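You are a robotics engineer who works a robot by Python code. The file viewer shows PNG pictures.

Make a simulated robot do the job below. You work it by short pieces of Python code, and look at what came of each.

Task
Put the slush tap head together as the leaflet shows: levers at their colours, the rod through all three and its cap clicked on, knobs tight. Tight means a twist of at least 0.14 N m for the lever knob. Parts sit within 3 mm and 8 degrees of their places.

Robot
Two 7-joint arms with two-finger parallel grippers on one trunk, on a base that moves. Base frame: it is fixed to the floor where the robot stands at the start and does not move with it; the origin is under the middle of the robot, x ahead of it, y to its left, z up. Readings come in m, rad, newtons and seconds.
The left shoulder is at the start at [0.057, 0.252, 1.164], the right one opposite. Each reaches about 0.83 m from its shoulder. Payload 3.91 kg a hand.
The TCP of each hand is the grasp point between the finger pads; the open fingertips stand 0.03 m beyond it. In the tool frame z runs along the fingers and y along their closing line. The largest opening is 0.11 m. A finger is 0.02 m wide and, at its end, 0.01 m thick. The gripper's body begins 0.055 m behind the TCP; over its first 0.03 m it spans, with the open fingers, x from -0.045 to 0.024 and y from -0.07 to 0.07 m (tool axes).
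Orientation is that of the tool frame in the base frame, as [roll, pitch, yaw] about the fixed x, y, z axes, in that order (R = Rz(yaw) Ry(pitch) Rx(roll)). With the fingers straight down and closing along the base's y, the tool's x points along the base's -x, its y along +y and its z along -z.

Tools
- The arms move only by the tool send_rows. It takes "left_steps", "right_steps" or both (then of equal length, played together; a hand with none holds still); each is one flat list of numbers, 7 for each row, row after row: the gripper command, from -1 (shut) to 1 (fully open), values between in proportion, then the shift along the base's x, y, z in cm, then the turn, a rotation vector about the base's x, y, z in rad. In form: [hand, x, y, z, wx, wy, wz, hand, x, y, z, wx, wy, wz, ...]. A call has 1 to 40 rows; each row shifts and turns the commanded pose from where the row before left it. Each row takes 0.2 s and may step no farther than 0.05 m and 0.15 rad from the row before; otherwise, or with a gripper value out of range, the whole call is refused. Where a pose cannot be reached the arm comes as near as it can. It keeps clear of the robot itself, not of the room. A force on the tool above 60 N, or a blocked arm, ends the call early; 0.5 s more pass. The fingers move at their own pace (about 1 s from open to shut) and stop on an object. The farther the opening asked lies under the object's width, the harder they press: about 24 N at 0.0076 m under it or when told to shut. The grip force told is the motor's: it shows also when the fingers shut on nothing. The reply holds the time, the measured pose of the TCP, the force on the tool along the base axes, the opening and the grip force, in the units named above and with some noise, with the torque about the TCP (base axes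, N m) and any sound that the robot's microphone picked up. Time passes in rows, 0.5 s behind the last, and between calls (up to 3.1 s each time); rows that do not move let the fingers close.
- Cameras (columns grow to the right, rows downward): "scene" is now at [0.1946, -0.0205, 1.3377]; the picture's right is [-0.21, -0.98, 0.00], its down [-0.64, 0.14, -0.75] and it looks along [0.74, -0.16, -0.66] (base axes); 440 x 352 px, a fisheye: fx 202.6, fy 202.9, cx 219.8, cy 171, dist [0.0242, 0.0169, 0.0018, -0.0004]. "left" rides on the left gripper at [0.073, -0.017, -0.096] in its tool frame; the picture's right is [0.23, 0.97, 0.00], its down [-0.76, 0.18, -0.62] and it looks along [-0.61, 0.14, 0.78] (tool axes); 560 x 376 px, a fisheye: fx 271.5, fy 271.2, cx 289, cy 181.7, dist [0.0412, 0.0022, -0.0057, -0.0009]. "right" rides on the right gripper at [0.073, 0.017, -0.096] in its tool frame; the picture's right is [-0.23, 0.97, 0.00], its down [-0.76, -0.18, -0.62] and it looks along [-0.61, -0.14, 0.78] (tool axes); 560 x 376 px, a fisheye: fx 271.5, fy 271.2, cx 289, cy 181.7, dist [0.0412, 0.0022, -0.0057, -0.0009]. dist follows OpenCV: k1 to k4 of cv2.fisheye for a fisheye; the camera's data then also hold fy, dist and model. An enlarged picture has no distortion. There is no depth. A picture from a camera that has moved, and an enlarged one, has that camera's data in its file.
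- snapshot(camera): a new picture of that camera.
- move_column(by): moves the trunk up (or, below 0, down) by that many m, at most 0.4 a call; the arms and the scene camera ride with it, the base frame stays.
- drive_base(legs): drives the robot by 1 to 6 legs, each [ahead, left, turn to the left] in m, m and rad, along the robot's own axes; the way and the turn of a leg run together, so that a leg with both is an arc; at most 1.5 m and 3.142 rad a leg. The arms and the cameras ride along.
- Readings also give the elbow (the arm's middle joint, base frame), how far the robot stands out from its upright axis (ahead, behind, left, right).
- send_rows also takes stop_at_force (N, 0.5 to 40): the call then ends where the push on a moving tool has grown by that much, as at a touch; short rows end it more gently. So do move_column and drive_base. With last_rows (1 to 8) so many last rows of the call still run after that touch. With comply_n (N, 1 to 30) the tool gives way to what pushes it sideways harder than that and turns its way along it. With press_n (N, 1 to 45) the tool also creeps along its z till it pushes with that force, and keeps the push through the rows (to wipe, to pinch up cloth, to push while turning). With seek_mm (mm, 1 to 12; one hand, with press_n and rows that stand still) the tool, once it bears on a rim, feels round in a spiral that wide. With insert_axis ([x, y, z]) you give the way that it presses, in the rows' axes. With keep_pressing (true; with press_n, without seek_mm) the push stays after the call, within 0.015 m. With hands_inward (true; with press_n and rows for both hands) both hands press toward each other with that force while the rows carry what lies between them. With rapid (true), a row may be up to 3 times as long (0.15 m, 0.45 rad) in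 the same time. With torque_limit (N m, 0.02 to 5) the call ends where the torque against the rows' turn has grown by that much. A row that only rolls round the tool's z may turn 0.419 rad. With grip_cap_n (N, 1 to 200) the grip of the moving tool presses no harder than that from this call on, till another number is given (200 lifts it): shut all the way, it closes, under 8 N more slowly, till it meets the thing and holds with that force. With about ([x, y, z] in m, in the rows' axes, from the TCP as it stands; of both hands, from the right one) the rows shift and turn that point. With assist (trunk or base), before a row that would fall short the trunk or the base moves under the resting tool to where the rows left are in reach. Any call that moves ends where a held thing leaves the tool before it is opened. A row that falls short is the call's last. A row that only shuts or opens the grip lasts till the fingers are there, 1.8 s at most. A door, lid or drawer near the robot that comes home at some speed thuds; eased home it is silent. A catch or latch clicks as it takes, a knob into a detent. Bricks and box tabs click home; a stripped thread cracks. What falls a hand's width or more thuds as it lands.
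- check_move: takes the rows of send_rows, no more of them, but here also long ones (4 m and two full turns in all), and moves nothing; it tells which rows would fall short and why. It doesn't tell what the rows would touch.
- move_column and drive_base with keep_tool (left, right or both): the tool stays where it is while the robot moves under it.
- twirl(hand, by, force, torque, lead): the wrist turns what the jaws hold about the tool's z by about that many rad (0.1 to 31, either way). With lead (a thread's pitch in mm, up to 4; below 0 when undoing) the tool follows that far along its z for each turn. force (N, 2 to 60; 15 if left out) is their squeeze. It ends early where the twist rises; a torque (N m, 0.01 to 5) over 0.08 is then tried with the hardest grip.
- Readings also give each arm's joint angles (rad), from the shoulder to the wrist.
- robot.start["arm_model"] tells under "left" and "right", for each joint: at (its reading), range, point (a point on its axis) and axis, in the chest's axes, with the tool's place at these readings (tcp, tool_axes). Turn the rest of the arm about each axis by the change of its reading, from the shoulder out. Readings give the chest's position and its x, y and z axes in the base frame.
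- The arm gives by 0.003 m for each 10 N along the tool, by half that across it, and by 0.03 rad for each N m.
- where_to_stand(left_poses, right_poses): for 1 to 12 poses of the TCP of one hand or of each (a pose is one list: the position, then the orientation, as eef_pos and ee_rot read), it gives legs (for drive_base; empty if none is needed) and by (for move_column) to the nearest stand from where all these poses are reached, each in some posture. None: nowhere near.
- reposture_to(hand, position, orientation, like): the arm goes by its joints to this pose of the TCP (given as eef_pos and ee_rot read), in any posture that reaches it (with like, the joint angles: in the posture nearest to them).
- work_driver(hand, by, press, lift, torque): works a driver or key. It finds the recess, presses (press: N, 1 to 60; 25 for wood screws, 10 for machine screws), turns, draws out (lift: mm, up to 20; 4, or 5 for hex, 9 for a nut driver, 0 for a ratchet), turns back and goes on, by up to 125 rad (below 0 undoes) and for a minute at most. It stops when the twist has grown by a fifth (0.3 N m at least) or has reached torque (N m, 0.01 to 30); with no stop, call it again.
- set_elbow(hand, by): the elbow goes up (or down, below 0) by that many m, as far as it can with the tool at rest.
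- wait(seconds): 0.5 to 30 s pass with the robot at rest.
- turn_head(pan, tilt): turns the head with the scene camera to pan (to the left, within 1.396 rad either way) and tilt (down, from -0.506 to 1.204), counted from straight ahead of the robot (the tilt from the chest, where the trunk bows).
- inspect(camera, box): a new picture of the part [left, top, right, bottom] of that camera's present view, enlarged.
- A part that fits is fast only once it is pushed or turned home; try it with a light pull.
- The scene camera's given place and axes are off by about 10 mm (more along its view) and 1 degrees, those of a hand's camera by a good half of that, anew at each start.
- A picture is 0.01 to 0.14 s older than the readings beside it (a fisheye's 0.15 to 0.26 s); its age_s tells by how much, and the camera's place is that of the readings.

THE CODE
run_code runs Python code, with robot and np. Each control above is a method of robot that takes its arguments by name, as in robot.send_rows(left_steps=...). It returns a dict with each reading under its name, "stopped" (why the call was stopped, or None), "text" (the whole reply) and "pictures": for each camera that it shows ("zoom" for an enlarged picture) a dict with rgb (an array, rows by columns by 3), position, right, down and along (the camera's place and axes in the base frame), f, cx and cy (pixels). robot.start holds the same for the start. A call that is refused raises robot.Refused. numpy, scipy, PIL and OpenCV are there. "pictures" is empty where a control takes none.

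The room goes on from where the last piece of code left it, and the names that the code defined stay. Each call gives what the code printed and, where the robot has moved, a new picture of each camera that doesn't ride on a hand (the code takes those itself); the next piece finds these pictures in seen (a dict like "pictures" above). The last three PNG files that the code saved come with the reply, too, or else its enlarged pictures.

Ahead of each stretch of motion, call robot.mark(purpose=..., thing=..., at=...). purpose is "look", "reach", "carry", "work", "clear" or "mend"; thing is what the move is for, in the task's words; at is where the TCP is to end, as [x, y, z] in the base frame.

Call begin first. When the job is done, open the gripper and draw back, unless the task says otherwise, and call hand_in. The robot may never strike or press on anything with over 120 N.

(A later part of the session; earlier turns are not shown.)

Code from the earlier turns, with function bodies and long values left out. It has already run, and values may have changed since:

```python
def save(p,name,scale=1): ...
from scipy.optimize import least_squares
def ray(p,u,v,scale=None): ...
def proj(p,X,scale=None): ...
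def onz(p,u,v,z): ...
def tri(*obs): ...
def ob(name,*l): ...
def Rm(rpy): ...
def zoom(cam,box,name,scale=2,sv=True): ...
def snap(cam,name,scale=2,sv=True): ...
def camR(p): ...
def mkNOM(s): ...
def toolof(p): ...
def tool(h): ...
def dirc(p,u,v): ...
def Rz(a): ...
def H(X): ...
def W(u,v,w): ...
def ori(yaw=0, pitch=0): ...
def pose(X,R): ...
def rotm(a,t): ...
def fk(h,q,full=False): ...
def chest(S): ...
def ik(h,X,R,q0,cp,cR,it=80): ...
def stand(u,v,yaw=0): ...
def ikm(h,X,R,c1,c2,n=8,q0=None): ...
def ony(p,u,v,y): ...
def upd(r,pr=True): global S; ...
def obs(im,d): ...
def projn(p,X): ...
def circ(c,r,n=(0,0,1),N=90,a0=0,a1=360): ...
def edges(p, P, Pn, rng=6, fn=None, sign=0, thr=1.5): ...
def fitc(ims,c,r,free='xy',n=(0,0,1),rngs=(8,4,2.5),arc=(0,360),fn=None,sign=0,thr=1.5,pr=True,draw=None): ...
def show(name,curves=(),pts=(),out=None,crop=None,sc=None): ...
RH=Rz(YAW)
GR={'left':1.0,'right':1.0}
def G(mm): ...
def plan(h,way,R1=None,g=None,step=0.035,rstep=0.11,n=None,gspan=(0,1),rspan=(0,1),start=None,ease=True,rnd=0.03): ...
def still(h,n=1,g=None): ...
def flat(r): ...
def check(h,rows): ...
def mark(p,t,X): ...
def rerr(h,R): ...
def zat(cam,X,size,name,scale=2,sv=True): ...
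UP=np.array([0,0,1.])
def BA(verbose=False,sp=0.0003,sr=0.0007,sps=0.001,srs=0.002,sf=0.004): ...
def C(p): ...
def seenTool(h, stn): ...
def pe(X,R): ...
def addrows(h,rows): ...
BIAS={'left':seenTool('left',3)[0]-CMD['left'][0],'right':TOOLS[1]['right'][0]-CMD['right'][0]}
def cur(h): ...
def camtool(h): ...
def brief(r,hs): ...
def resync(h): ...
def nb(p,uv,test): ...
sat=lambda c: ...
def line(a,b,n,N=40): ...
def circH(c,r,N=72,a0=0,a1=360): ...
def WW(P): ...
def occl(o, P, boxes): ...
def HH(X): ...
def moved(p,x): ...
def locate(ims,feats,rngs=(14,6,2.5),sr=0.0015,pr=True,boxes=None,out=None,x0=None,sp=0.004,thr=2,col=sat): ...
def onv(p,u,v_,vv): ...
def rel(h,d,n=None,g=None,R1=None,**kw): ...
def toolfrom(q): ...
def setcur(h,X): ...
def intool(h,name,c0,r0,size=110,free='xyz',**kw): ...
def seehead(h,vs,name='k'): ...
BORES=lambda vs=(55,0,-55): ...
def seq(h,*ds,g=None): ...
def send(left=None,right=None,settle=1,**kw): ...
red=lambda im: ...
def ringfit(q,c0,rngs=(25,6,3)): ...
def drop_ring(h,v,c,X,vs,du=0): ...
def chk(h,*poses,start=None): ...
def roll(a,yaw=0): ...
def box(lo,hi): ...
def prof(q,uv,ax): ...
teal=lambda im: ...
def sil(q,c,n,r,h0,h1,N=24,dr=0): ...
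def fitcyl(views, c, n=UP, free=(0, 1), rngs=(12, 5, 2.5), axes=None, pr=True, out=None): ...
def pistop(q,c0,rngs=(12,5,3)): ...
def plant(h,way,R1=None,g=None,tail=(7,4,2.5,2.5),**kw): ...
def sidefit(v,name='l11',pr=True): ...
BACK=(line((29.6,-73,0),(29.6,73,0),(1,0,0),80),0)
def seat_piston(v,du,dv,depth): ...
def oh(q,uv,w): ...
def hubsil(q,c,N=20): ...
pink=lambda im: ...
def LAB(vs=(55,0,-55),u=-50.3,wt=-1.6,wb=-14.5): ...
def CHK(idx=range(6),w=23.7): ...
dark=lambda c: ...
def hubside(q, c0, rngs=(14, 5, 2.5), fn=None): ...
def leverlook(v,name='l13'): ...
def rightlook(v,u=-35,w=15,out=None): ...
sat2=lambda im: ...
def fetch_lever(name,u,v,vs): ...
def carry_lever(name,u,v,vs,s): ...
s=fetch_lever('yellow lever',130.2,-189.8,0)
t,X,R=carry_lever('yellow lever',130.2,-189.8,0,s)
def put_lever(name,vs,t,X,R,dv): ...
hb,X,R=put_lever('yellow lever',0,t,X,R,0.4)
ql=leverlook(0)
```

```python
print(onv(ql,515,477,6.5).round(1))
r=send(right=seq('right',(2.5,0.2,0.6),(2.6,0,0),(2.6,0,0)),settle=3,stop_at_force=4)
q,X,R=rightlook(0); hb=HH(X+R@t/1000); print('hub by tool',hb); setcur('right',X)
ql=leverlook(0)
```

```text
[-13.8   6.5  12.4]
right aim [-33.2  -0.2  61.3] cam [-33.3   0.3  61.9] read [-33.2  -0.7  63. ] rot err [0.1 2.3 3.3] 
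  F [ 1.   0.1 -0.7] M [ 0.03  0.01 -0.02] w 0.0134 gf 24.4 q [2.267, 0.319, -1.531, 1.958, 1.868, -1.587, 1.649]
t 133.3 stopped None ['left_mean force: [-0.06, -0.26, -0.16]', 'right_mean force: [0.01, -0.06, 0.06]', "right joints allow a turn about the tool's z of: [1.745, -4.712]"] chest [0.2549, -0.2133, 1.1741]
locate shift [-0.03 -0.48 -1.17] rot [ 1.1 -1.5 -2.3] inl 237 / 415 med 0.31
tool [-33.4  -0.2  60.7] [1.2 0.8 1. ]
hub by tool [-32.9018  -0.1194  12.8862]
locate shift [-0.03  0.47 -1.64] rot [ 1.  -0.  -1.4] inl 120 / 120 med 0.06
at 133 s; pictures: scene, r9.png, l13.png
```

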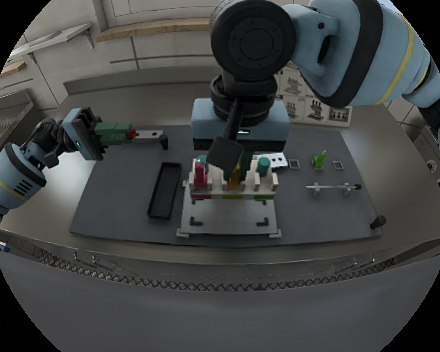

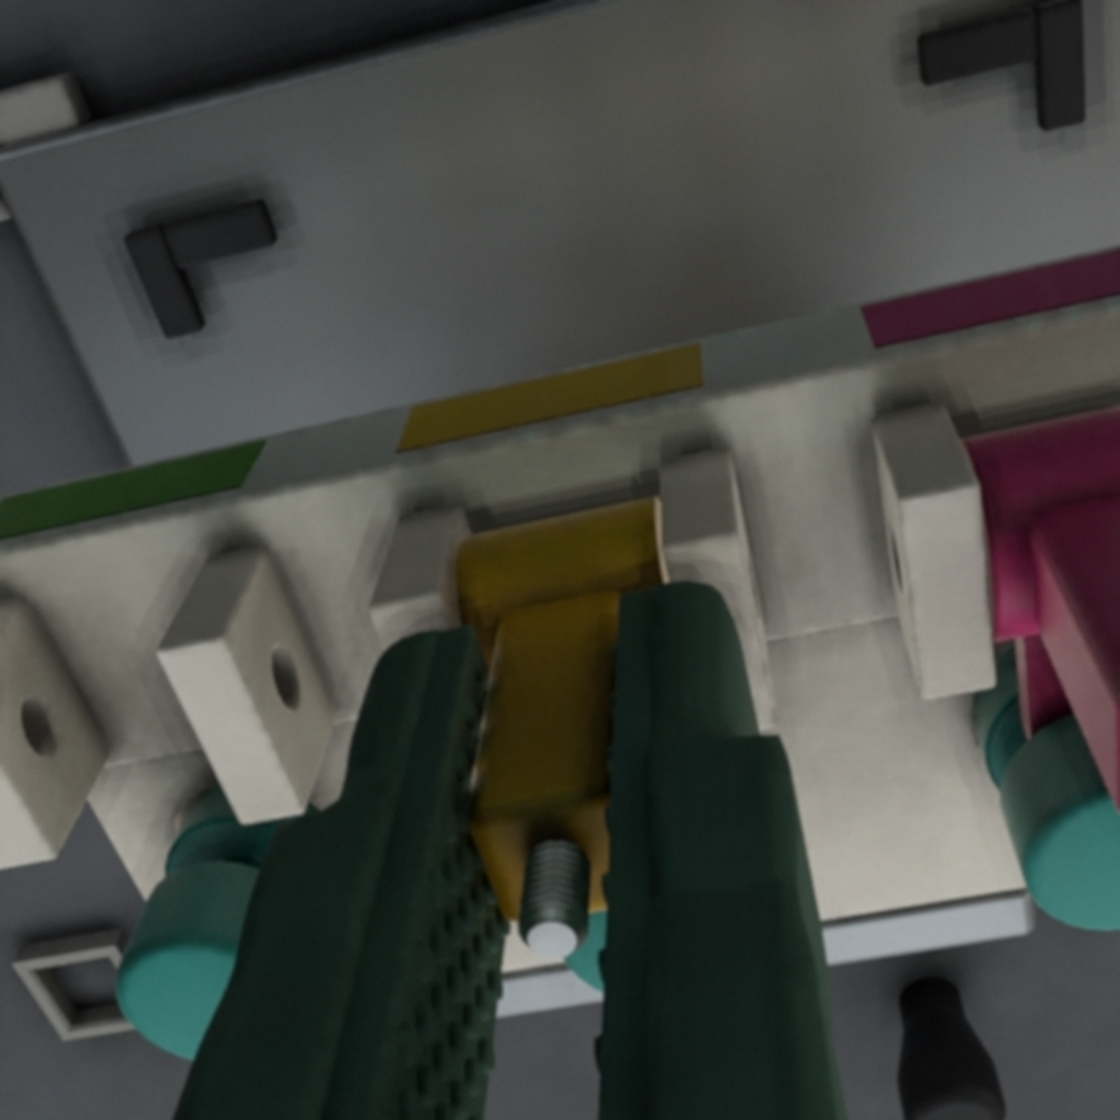

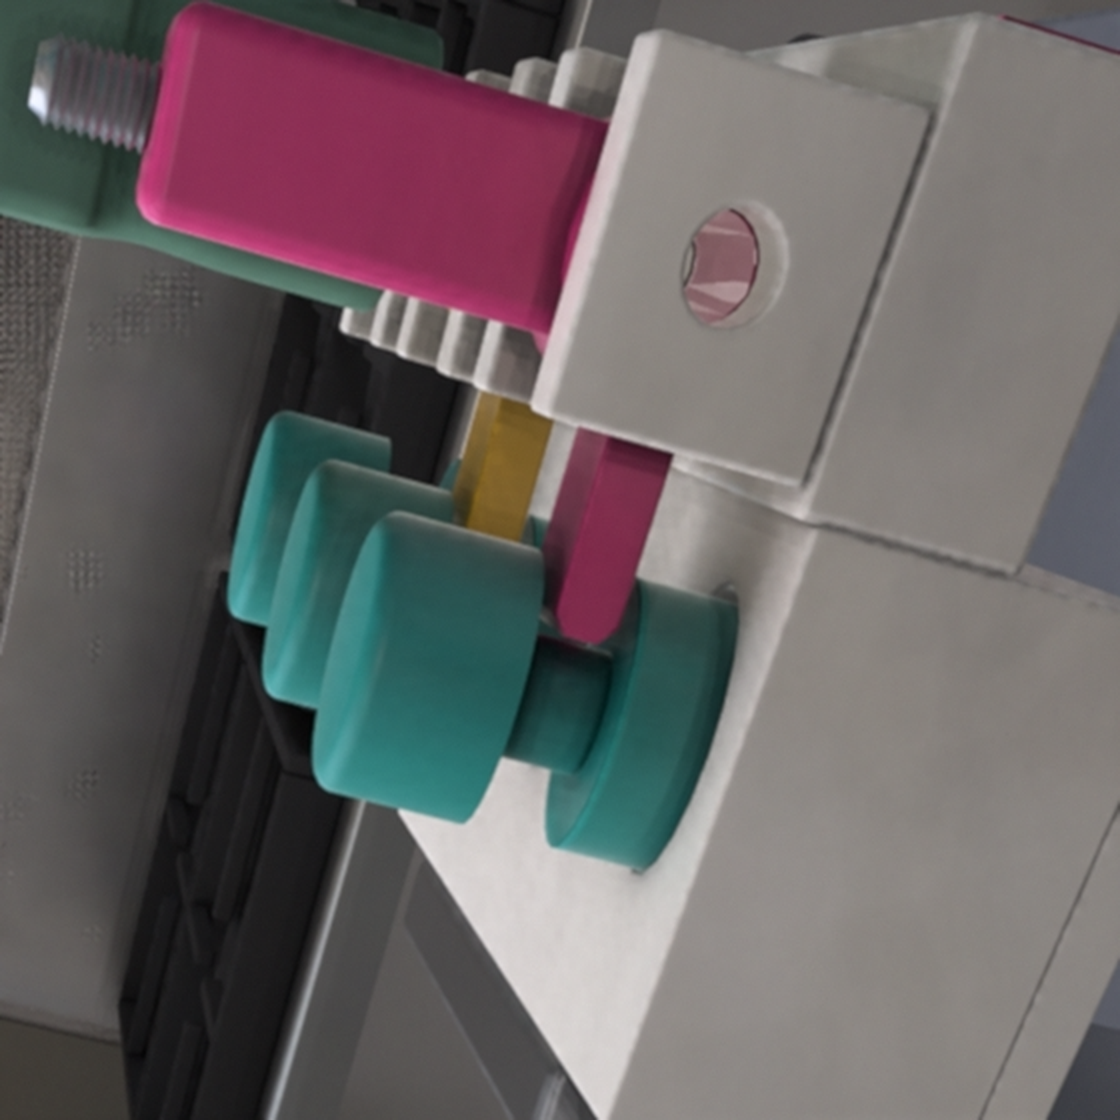

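```python
def hubs(q,vs):
    return [HH(fitcyl([(q,[(11,-8,8,(1,))],sat2,-1)],W(-32.5,v,13),n=RH[:,1],axes=(RH[:,0],UP),free=(0,),rngs=(8,4,2.5),pr=False)[0])[0].round(2) for v in vs]
print('hub u pink, yellow',hubs(q,(55,0)))
hu=hubs(q,(55,0)); assert abs(hu[0]-hu[1])<0.8
mark('clear','yellow lever',W(-33,0,61))
r=send(right=still('right',1,G(26)),settle=1)
q,X,R=rightlook(0,out='a'); print('after',hubs(q,(55,0)))
s=fetch_lever('green lever',130.2,-264.8,-55)
assert abs(s[1])<3 and abs(s[0])<3
t,X,R=carry_lever('green lever',130.2,-264.8,-55,s)
ql=leverlook(-55)
```

```text
hub u pink, yellow [np.float64(-32.06), np.float64(-32.87)]
Traceback (most recent call last):
  File "code89", line 5, in <module>
    hu=hubs(q,(55,0)); assert abs(hu[0]-hu[1])<0.8
                              ^^^^^^^^^^^^^^^^^^^^
AssertionError
at 133 s; pictures: none, as the robot has not moved
```

```python
zat('right',W(-40,55,13),110,'h1'); zat('right',W(-40,0,13),110,'h2'); zat('right',W(-32,-50,13),110,'h3')
qs,x=locate(['r9b0','r9b1','r9'],LAB(u=-50.5,wb=-15)+CHK([0,1,4,5])+[BACK],boxes=[],col=dark,rngs=(8,4,2.5))
q1,q2,q3=[moved(C(n),x) for n in('h1','h2','h3')]
print(hubs(q1,(55,)),hubs(q2,(0,)))
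def fithole(q,v,r=0.004,u=-32.2,w=12.7):
    c=W(u,v,w)
    for rg in (5,3):
        e,nr,ok=edges(q,circ(c,r,RH[:,1]),circ(c,r+1e-4,RH[:,1]),rg,None,1,0.8)
        f=lambda y:((projn(q,circ(c+RH[:,0]*y[0]+UP*y[1],r+y[2],RH[:,1]))-e)*nr).sum(1)[ok]
        y=least_squares(f,[0,0,0],loss='cauchy',f_scale=0.7,x_scale=1e-3).x; c=c+RH[:,0]*y[0]+UP*y[1]; r+=y[2]
    print('hole',HH(c).round(2),round(r*2000,2),ok.sum()); return c,r
cs=[fithole(q3,v) for v in (-35.6,-67)]
show(q3,[circ(c,r_,RH[:,1]) for c,r_ in cs],out='h3')
```

```text
locate shift [-0.03 -0.48 -1.17] rot [ 1.1 -1.5 -2.3] inl 237 / 415 med 0.31
[np.float64(-32.11)] [np.float64(-32.87)]
hole [-32.11 -35.6   12.74] 7.68 72
hole [-32.31 -67.    13.  ] 6.9 84
at 133 s; pictures: h1.png, h2.png, h3.png
```

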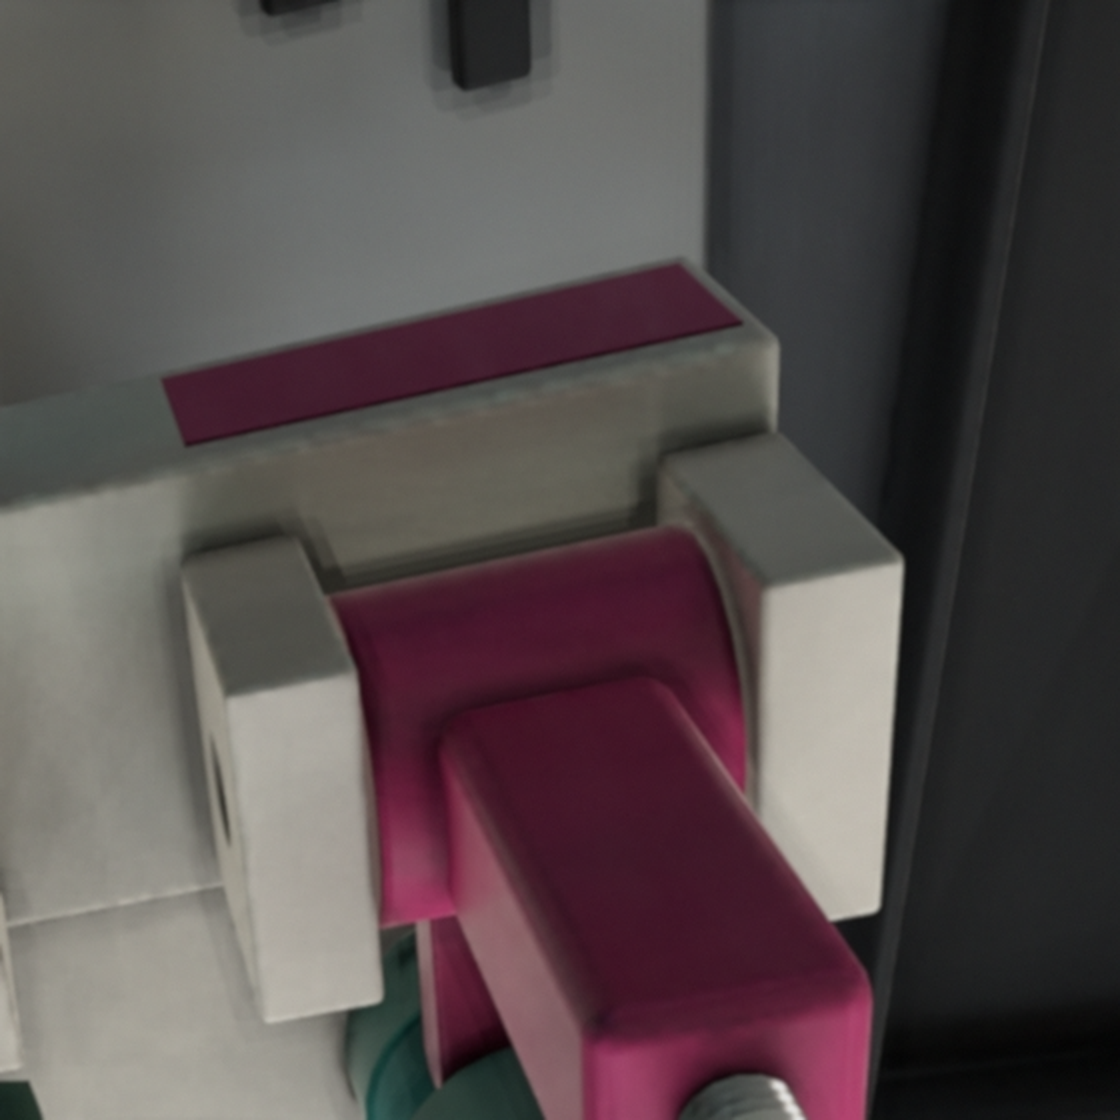

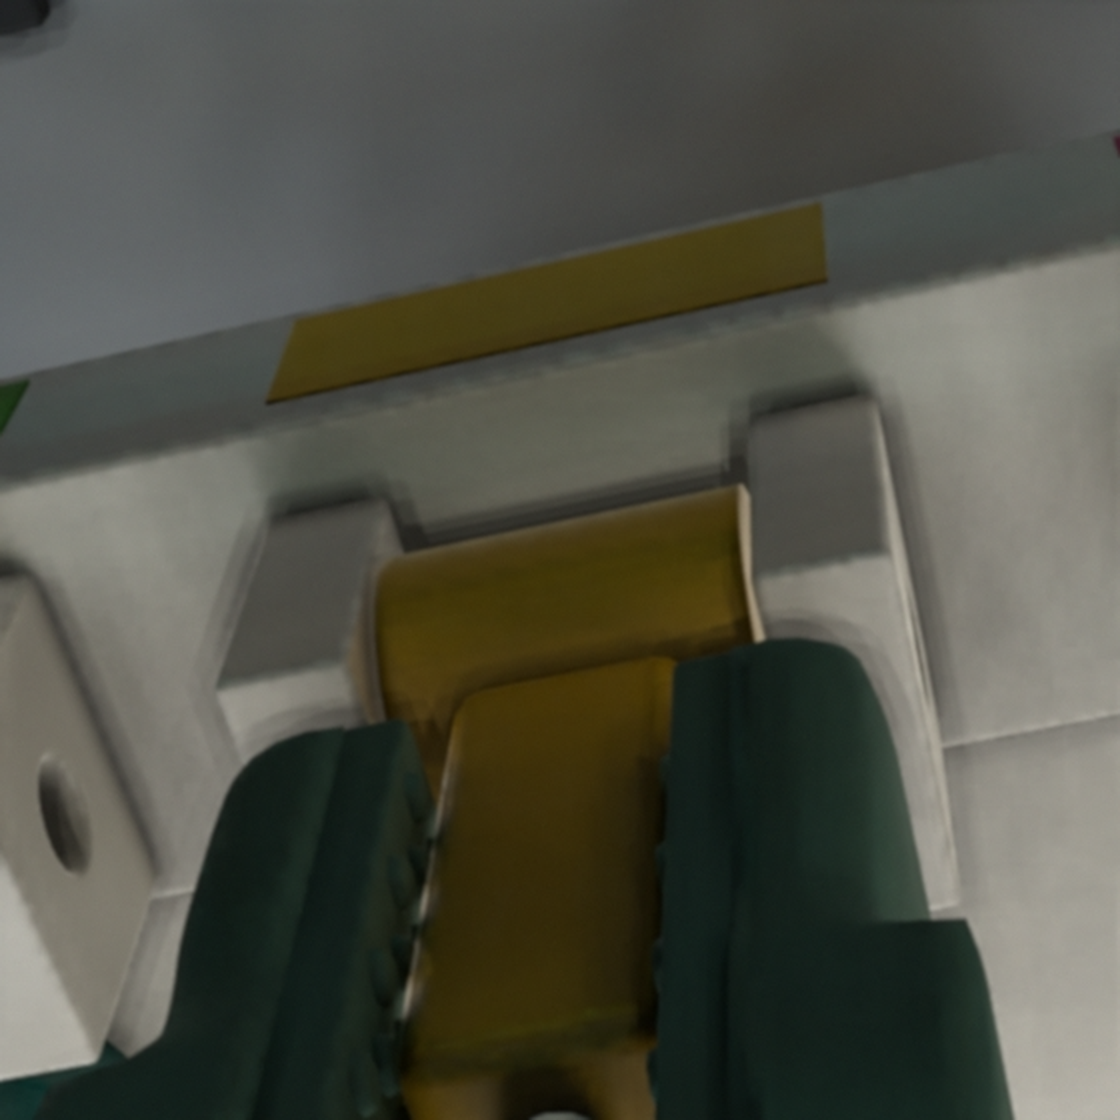

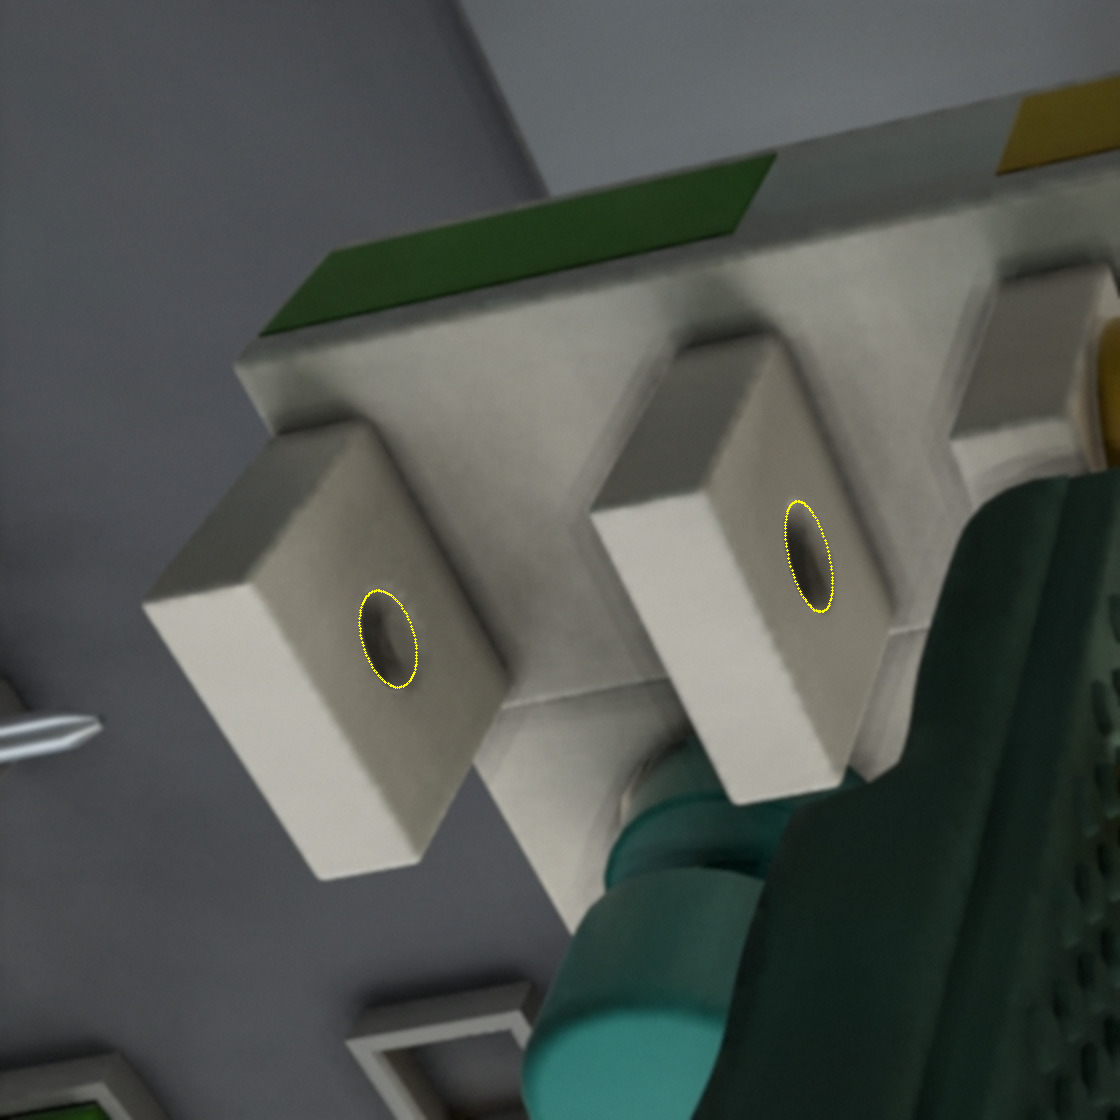

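```python
import inspect as _i
print(H(cur('right')[0]), H(cur('left')[0]))
q=zat('scene',W(-32,0,20),90,'s_y1')
```

```text
[-33.4  -0.2  60.7] [ 45. 220.  55.]
at 133 s; pictures: s_y1.png
```

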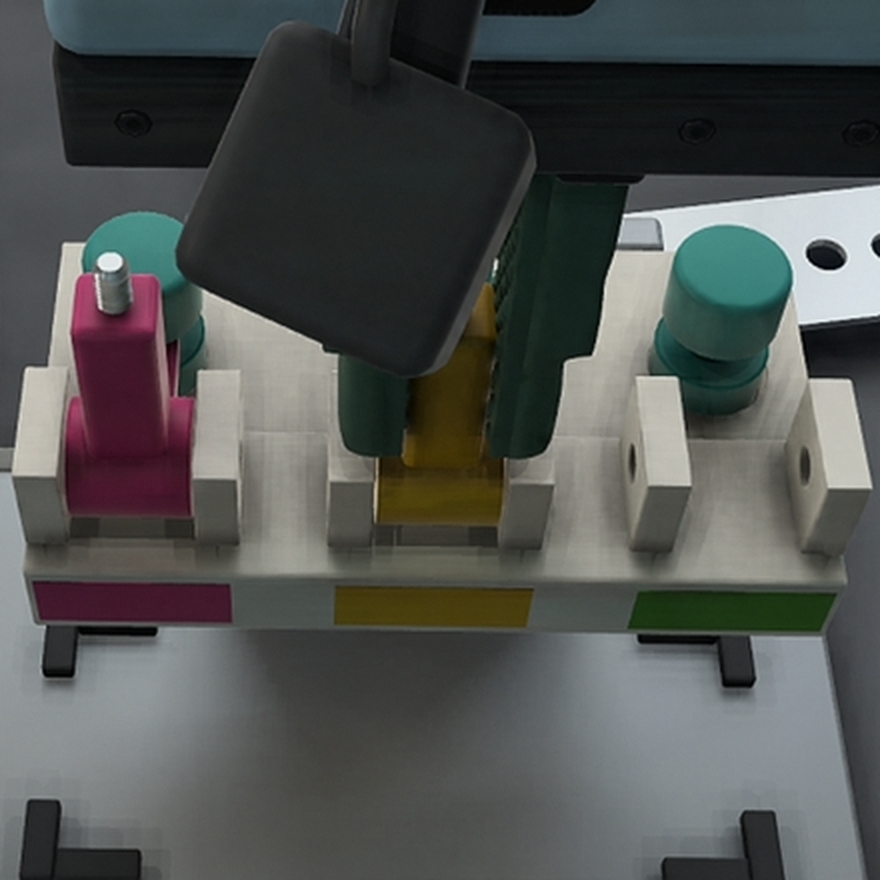

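```python
mark('carry','yellow lever',W(-32.4,-0.2,60.4))
r=send(right=seq('right',(1.0,0,-0.3))+still('right',2))
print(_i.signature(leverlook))
try:
    out=leverlook(0)
    print(out)
except Exception as e:
    import traceback; traceback.print_exc()
```

```text
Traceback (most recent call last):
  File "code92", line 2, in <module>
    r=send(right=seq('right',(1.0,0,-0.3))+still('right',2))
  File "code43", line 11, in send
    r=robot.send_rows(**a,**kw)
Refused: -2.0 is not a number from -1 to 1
at 133 s; pictures: none, as the robot has not moved
```

```python
a=seq('right',(1.0,0,-0.3)); b=still('right',2)
print(type(a),np.shape(a),np.shape(b),a,b, GR)
print(H(cur('right')[0]))
```

```text
<class 'numpy.ndarray'> (1, 7) (2, 7) [[-1.      0.0995  0.0099 -0.03    0.      0.      0.    ]] [[-1.  0.  0.  0.  0.  0.  0.]
 [-1.  0.  0.  0.  0.  0.  0.]] {'left': -1.0, 'right': -1.0}
[-33.4  -0.2  60.7]
at 133 s; pictures: none, as the robot has not moved
```

```python
V=lambda *a: np.vstack(a)
mark('carry','yellow lever',W(-32.4,-0.2,60.4))
r=send(right=V(seq('right',(1.0,0,-0.3)),still('right',2)))
q=zat('scene',W(-32,0,20),90,'s_y2')
try:
    print(hubs(q,[55,0]))
except Exception as e:
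    import traceback; traceback.print_exc()
```

```text
right aim [-32.4  -0.2  60.4] cam [-33.8   0.4  63. ] read [-32.2   0.1  62.6] rot err [ 1.3 -0.3  0.9] 
  F [-0.3  0.3 -0.7] M [ 0.03 -0.01 -0.03] w 0.0134 gf 23.8 q [2.267, 0.319, -1.531, 1.957, 1.868, -1.587, 1.648]
t 134.2 stopped None ['left_mean force: [-0.36, -0.49, -0.09]', 'right_mean force: [0.09, 0.0, -0.34]', "right joints allow a turn about the tool's z of: [1.745, -4.712]"] chest [0.2549, -0.2133, 1.1741]
[np.float64(-32.5), np.float64(-32.5)]
at 134 s; pictures: scene, s_y2.png
```

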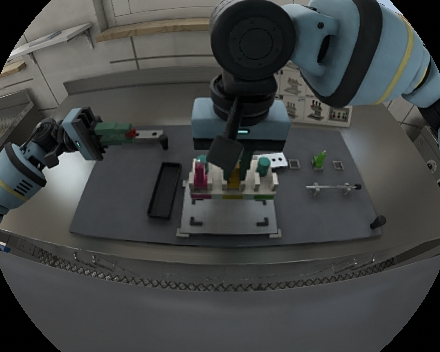

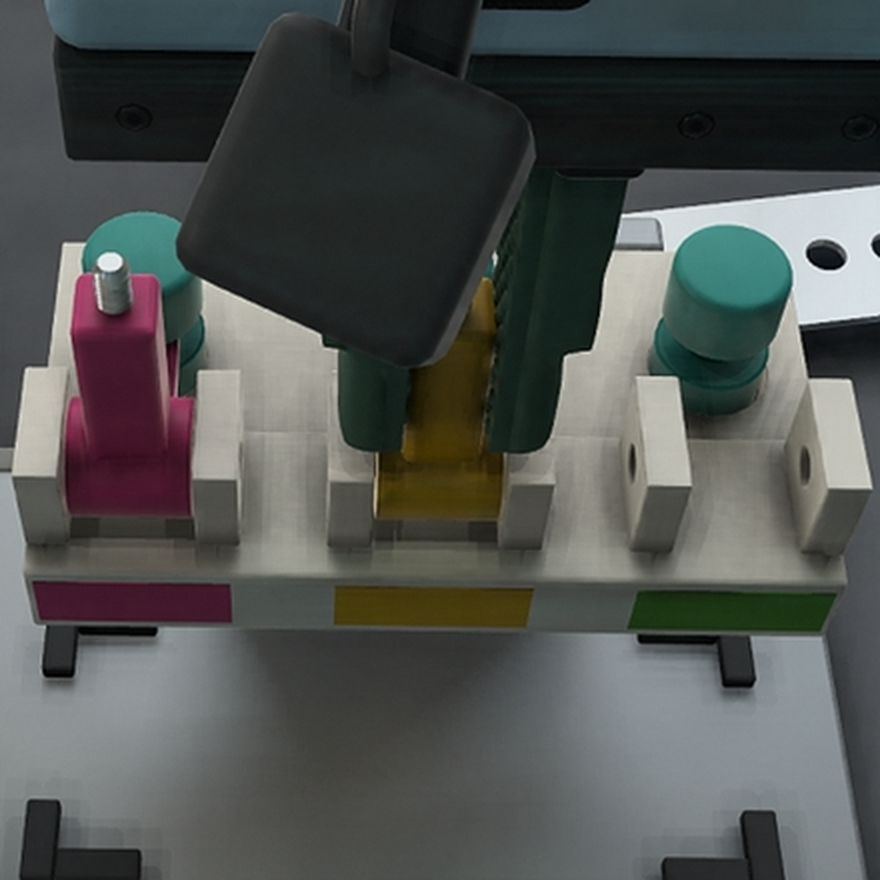

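```python
mark('clear','yellow lever',cur('right')[0])
r=send(right=still('right',1,G(26)))
q=zat('scene',W(-32,0,20),90,'s_y3',sv=False)
print(hubs(q,[55,0]))
s=fetch_lever('green lever',130.2,-264.8,-55)
print(s)
```

```text
right aim [-32.4  -0.2  60.4] cam [-33.8   0.4  63. ] read [-32.2   0.1  62.6] rot err [ 1.3 -0.3  0.9] 
  F [-1.2  0.2  0.3] M [-0.01  0.02 -0.01] w 0.0265 gf 0.1 q [2.267, 0.319, -1.531, 1.957, 1.868, -1.587, 1.648]
t 135.0 stopped None ['left_mean force: [0.1, 0.11, -0.34]', 'right_mean force: [0.0, 0.03, 0.0]', "right joints allow a turn about the tool's z of: [1.745, -4.712]"] chest [0.2549, -0.2133, 1.1741]
[np.float64(-32.5), np.float64(-32.5)]
right aim [ 130.2 -264.8  -81.5] cam [ 132.4 -262.6  -81.1] read [ 131.4 -262.8  -80.1] rot err [ 1.  -0.6 -4.3] 
  F [-0.7  0.1  0.3] M [-0.03  0.05 -0.02] w 0.0293 gf 0.0 q [1.943, 0.84, -1.628, 1.625, 1.541, -1.484, 0.796]
t 138.5 stopped None ['left_mean force: [-0.25, 0.11, 0.12]', 'right_mean force: [0.18, -0.03, 0.06]', "right joints allow a turn about the tool's z of: [2.094, -3.665]"] chest [0.2547, -0.2123, 1.1754]
cyl [ 130.39 -264.8  -126.5 ] axis [   2.7 1000.     0. ] dr 0.0 [(24, 0.0)]
circle [ 130.4 -263.6  -72.5] d 4.2 inl 67 / 90 med 0.53
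stud in tool [ 1.9825 -0.9792 -8.6199] hub in tool [ 2.0377 -2.2446 45.3788]
[ 1.9825 -0.9792 -8.6199]
at 139 s; pictures: scene, r8.png
```

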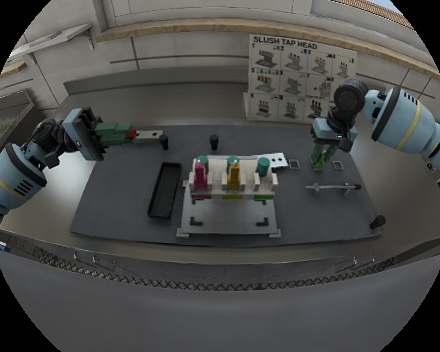

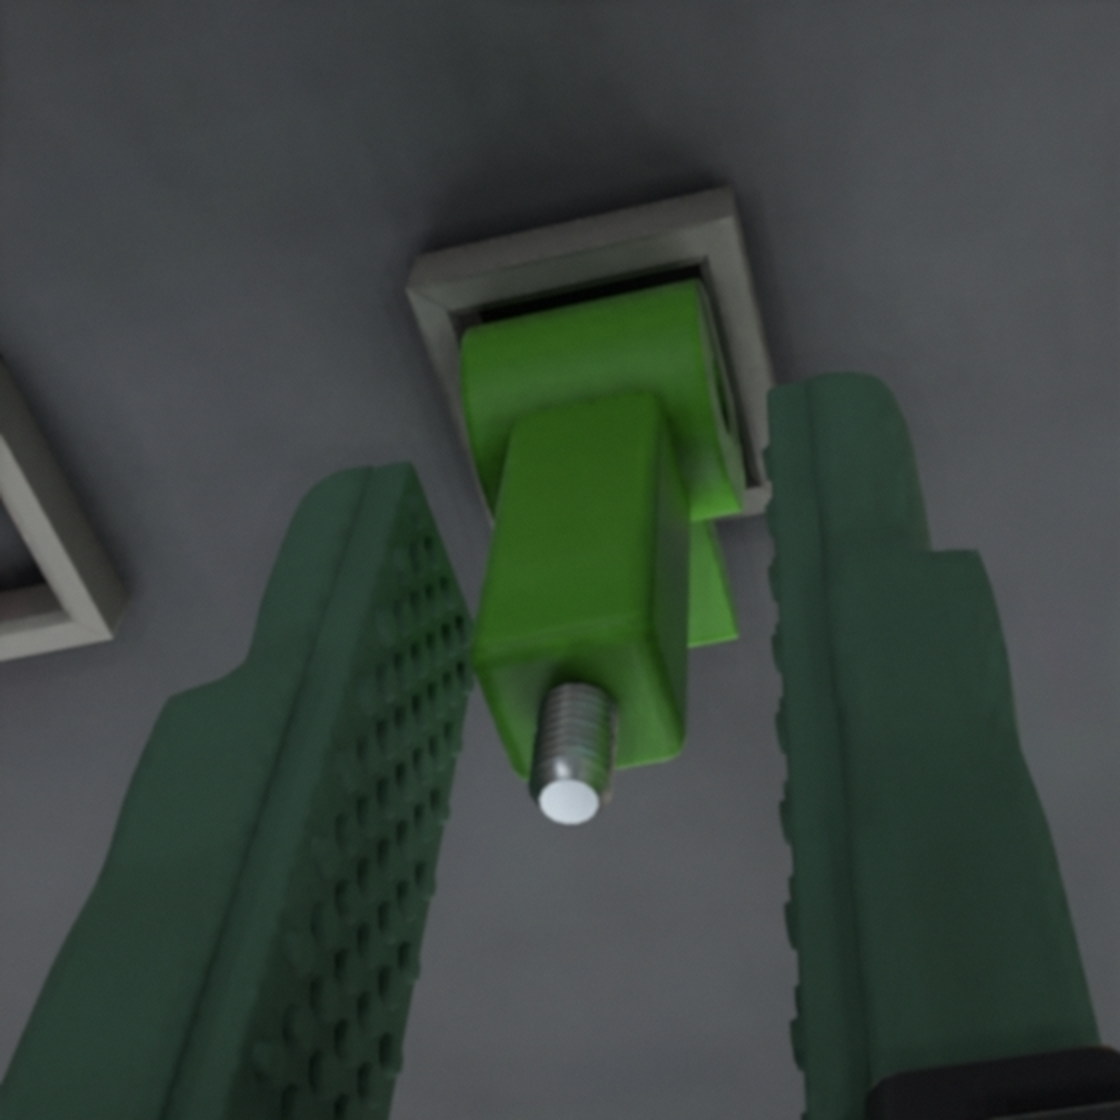

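```python
t,X,R=carry_lever('green lever',130.2,-264.8,-55,s)
print(t,X)
```

```text
right aim [ 130.2 -264.8  -81.5] cam [ 132.4 -263.1  -81. ] read [ 131.4 -263.2  -79.9] rot err [-0.3 -0.9 -4.6] 
  F [ 0.8 -1.4  0.4] M [-0.04 -0.03  0.03] w 0.0133 gf 23.9 q [1.943, 0.84, -1.63, 1.625, 1.539, -1.485, 0.796]
t 139.5 stopped None ['left_mean force: [-0.19, 0.13, -0.09]', 'right_mean force: [0.05, -0.21, 0.04]', "right joints allow a turn about the tool's z of: [2.094, -3.665]"] chest [0.2547, -0.2124, 1.1754]
cyl [ 130.22 -264.8  -126.5 ] axis [  -0.9 1000.     0. ] dr 0.0 [(24, -0.02)]
hub in tool [ 2.2159 -1.7434 45.5218]
right aim [-39.3 -55.   83. ] cam [-39.6 -54.   84.3] read [-38.7 -53.8  85.2] rot err [ 2.   0.5 -3.8] 
  F [-0.2  0.  -0.9] M [-0.05 -0.01  0.  ] w 0.0133 gf 23.8 q [2.271, 0.483, -1.475, 2.063, 1.908, -1.648, 1.613]
t 143.0 stopped None ['left_mean force: [0.01, 0.66, -0.32]', 'right_mean force: [0.17, -0.15, -0.13]', "right joints allow a turn about the tool's z of: [1.745, -4.712]"] chest [0.2549, -0.2128, 1.1773]
locate shift [ 0.92  0.12 -0.94] rot [ 0.3  0.7 -0.4] inl 223 / 360 med 0.27
tool [-38.7 -53.9  83.4] [ 2.3  1.2 -4.3]
hub by tool [-40.9379 -53.7512  37.8392]
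[ 2.2159  0.     45.5218] [ 0.5912 -0.2514  1.1032]
at 143 s; pictures: scene, r9.png
```

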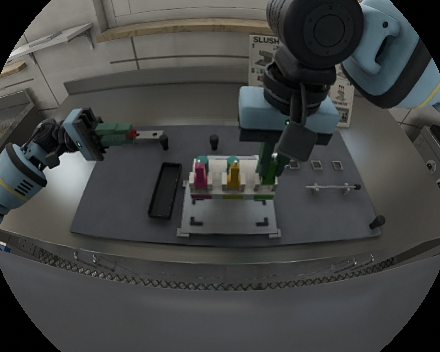

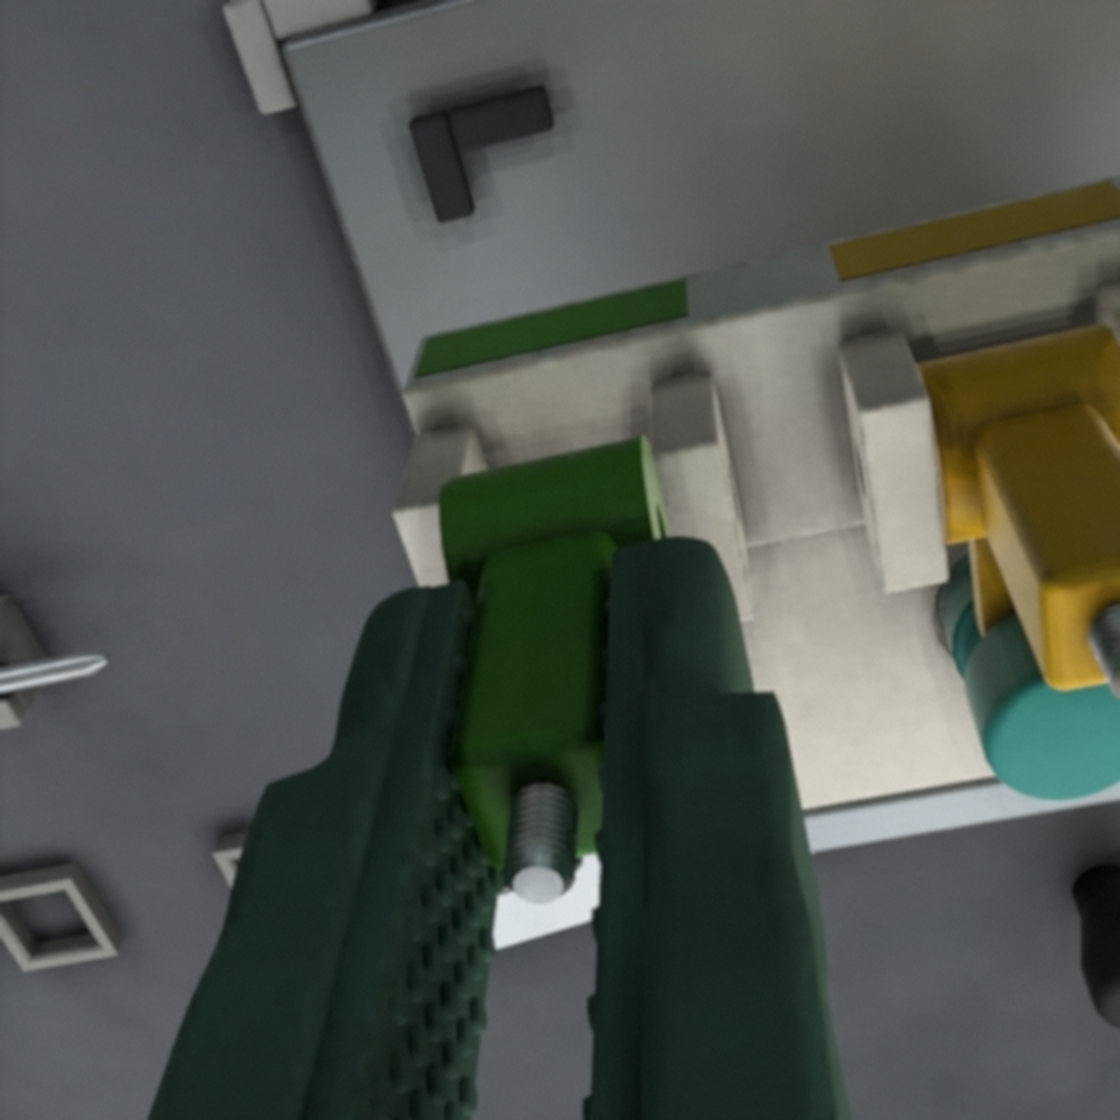

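```python
q=zat('scene',W(-38,-55,30),60,'s_g1')
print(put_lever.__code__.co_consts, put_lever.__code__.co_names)
print(H(cur('right')[0]), BIAS)
```

```text
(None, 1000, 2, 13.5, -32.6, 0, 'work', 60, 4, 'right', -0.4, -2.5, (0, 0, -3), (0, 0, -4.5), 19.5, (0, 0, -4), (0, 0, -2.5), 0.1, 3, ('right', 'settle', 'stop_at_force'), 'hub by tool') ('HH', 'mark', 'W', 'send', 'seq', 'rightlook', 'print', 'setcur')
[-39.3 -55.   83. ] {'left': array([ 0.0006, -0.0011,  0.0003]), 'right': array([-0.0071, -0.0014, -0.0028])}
at 143 s; pictures: s_g1.png
```

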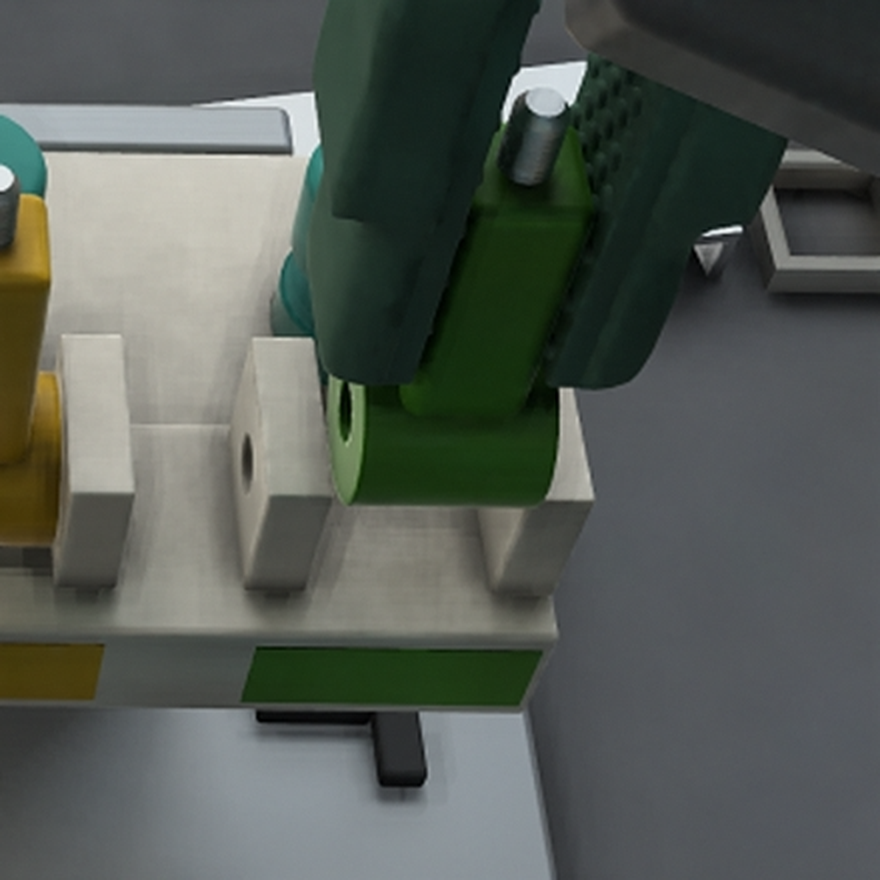

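```python
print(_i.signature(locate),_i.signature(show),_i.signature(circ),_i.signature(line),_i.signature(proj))
qc=C('s_g1')
pts=[W(-44,-43,23.7),W(-44,-35.4,23.7),W(-20.3,-35.4,23.7),W(-20.3,-43,23.7),W(-44,-74.6,23.7),W(-44,-19.6,23.7)]
def ring(u,v,w,r,n=60):
    a=np.linspace(0,2*np.pi,n)
    return np.array([W(u+r*np.cos(x),v,w+r*np.sin(x)) for x in a])
show(qc,[ring(-40.9,-53.75+11,37.8,11),ring(-40.9,-53.75-11,37.8,11),ring(-40.9,-53.75+11,37.8,3.75)],pts,'o.png')
```

```text
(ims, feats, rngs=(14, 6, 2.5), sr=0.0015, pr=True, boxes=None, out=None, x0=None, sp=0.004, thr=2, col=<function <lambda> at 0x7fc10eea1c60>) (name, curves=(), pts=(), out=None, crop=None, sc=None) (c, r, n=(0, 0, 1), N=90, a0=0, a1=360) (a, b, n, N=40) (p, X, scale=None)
at 143 s; pictures: o.png.png
```

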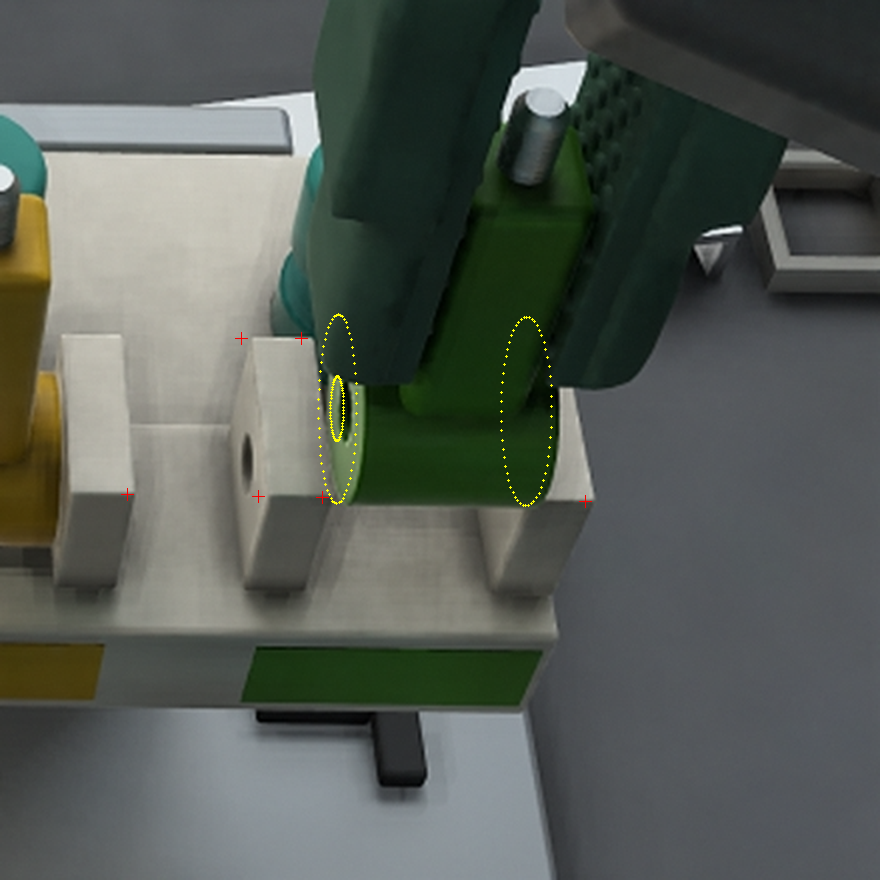

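```python
mark('work','green lever',W(-30.8,-56,59.5))
rows=V(seq('right',(0,-1.0,-1.5),(0,0,-3),(0,0,-4.5),(0,0,-5),(0,0,-4.5),(0,0,-3.2),(1,0,-1.8),(3,0,0),(2.7,0,0),(1.5,0,0)),still('right',2))
r=send(right=rows,stop_at_force=4)
q,X,R=rightlook(-55,out='r10')
hb=H(X)+RH.T@R@(t/1000)*1000
print('hub',hb)
q=zat('scene',W(-32,0,20),90,'s_g2')
print(hubs(q,[55,0,-55]))
```

```text
right aim [-31.1 -56.   59.5] cam [-38.6 -55.2  61. ] read [-38.8 -55.2  62.4] rot err [ 2.2 -2.8 -4.4] 
  F [0.8 0.3 3.6] M [ 0.02 -0.03  0.  ] w 0.0133 gf 23.9 q [2.257, 0.492, -1.518, 2.093, 1.868, -1.606, 1.62]
t 145.2 stopped stopped in row 8 (right hand): the force on the tool changed by as much as was asked; the commanded pose now lies on the row's line, as far along as the tool got ["right joints allow a turn about the tool's z of: [1.745, -4.712]", "stopped in row 8 (right hand): the force on the tool changed by as much as was asked; the commanded pose now lies on the row's line, as far along as the tool got"] chest [0.2547, -0.2138, 1.1765]
locate shift [ 0.05 -0.46 -1.07] rot [ 0.6  1.3 -0.9] inl 225 / 355 med 0.38
tool [-38.5 -55.6  60. ] [ 2.8 -1.5 -5.4]
hub [-40.649  -55.4629  14.4752]
[np.float64(-32.5), np.float64(-32.5), np.float64(-33.79)]
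at 145 s; pictures: scene, r10.png, s_g2.png
```

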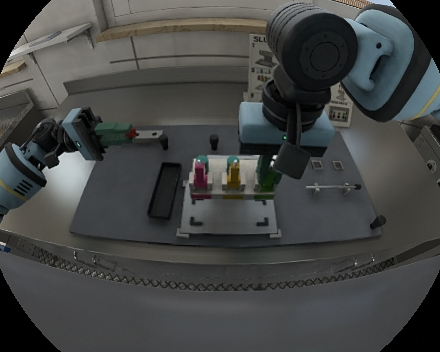

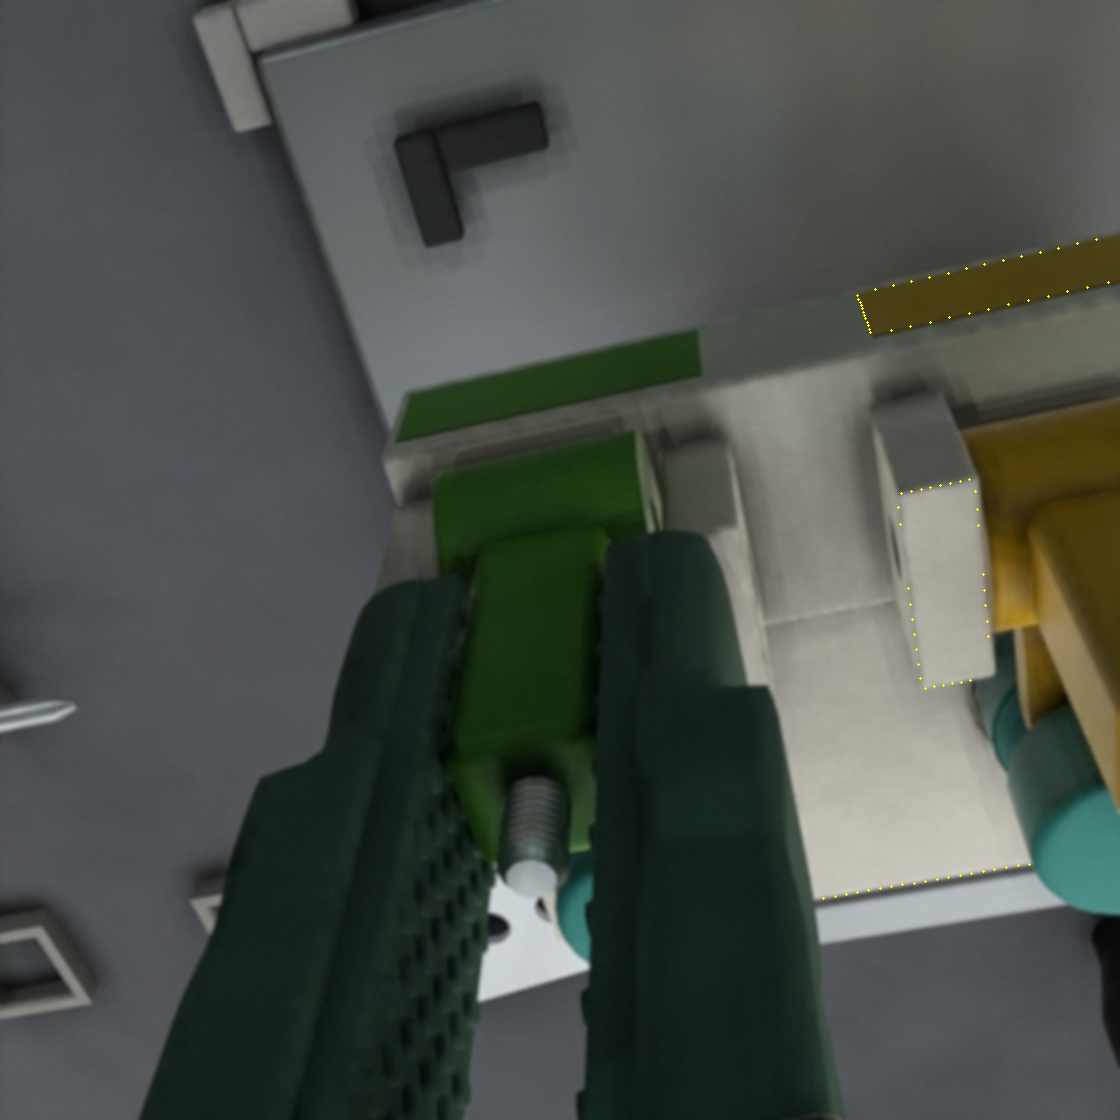

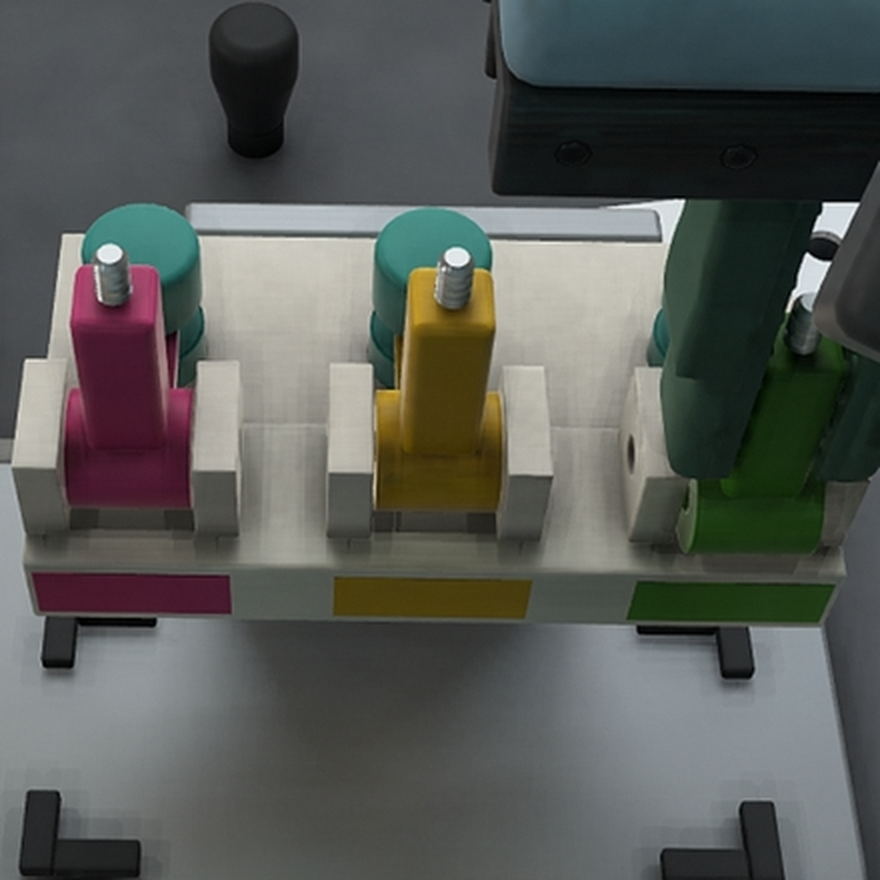

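```python
q=zat('left',W(-35,-55,15),50,'l_g1')
q2=zat('scene',W(-40,-55,10),40,'s_g3')
print(H(cur('right')[0]))
```

```text
[-38.6 -55.2  61. ]
at 145 s; pictures: l_g1.png, s_g3.png
```

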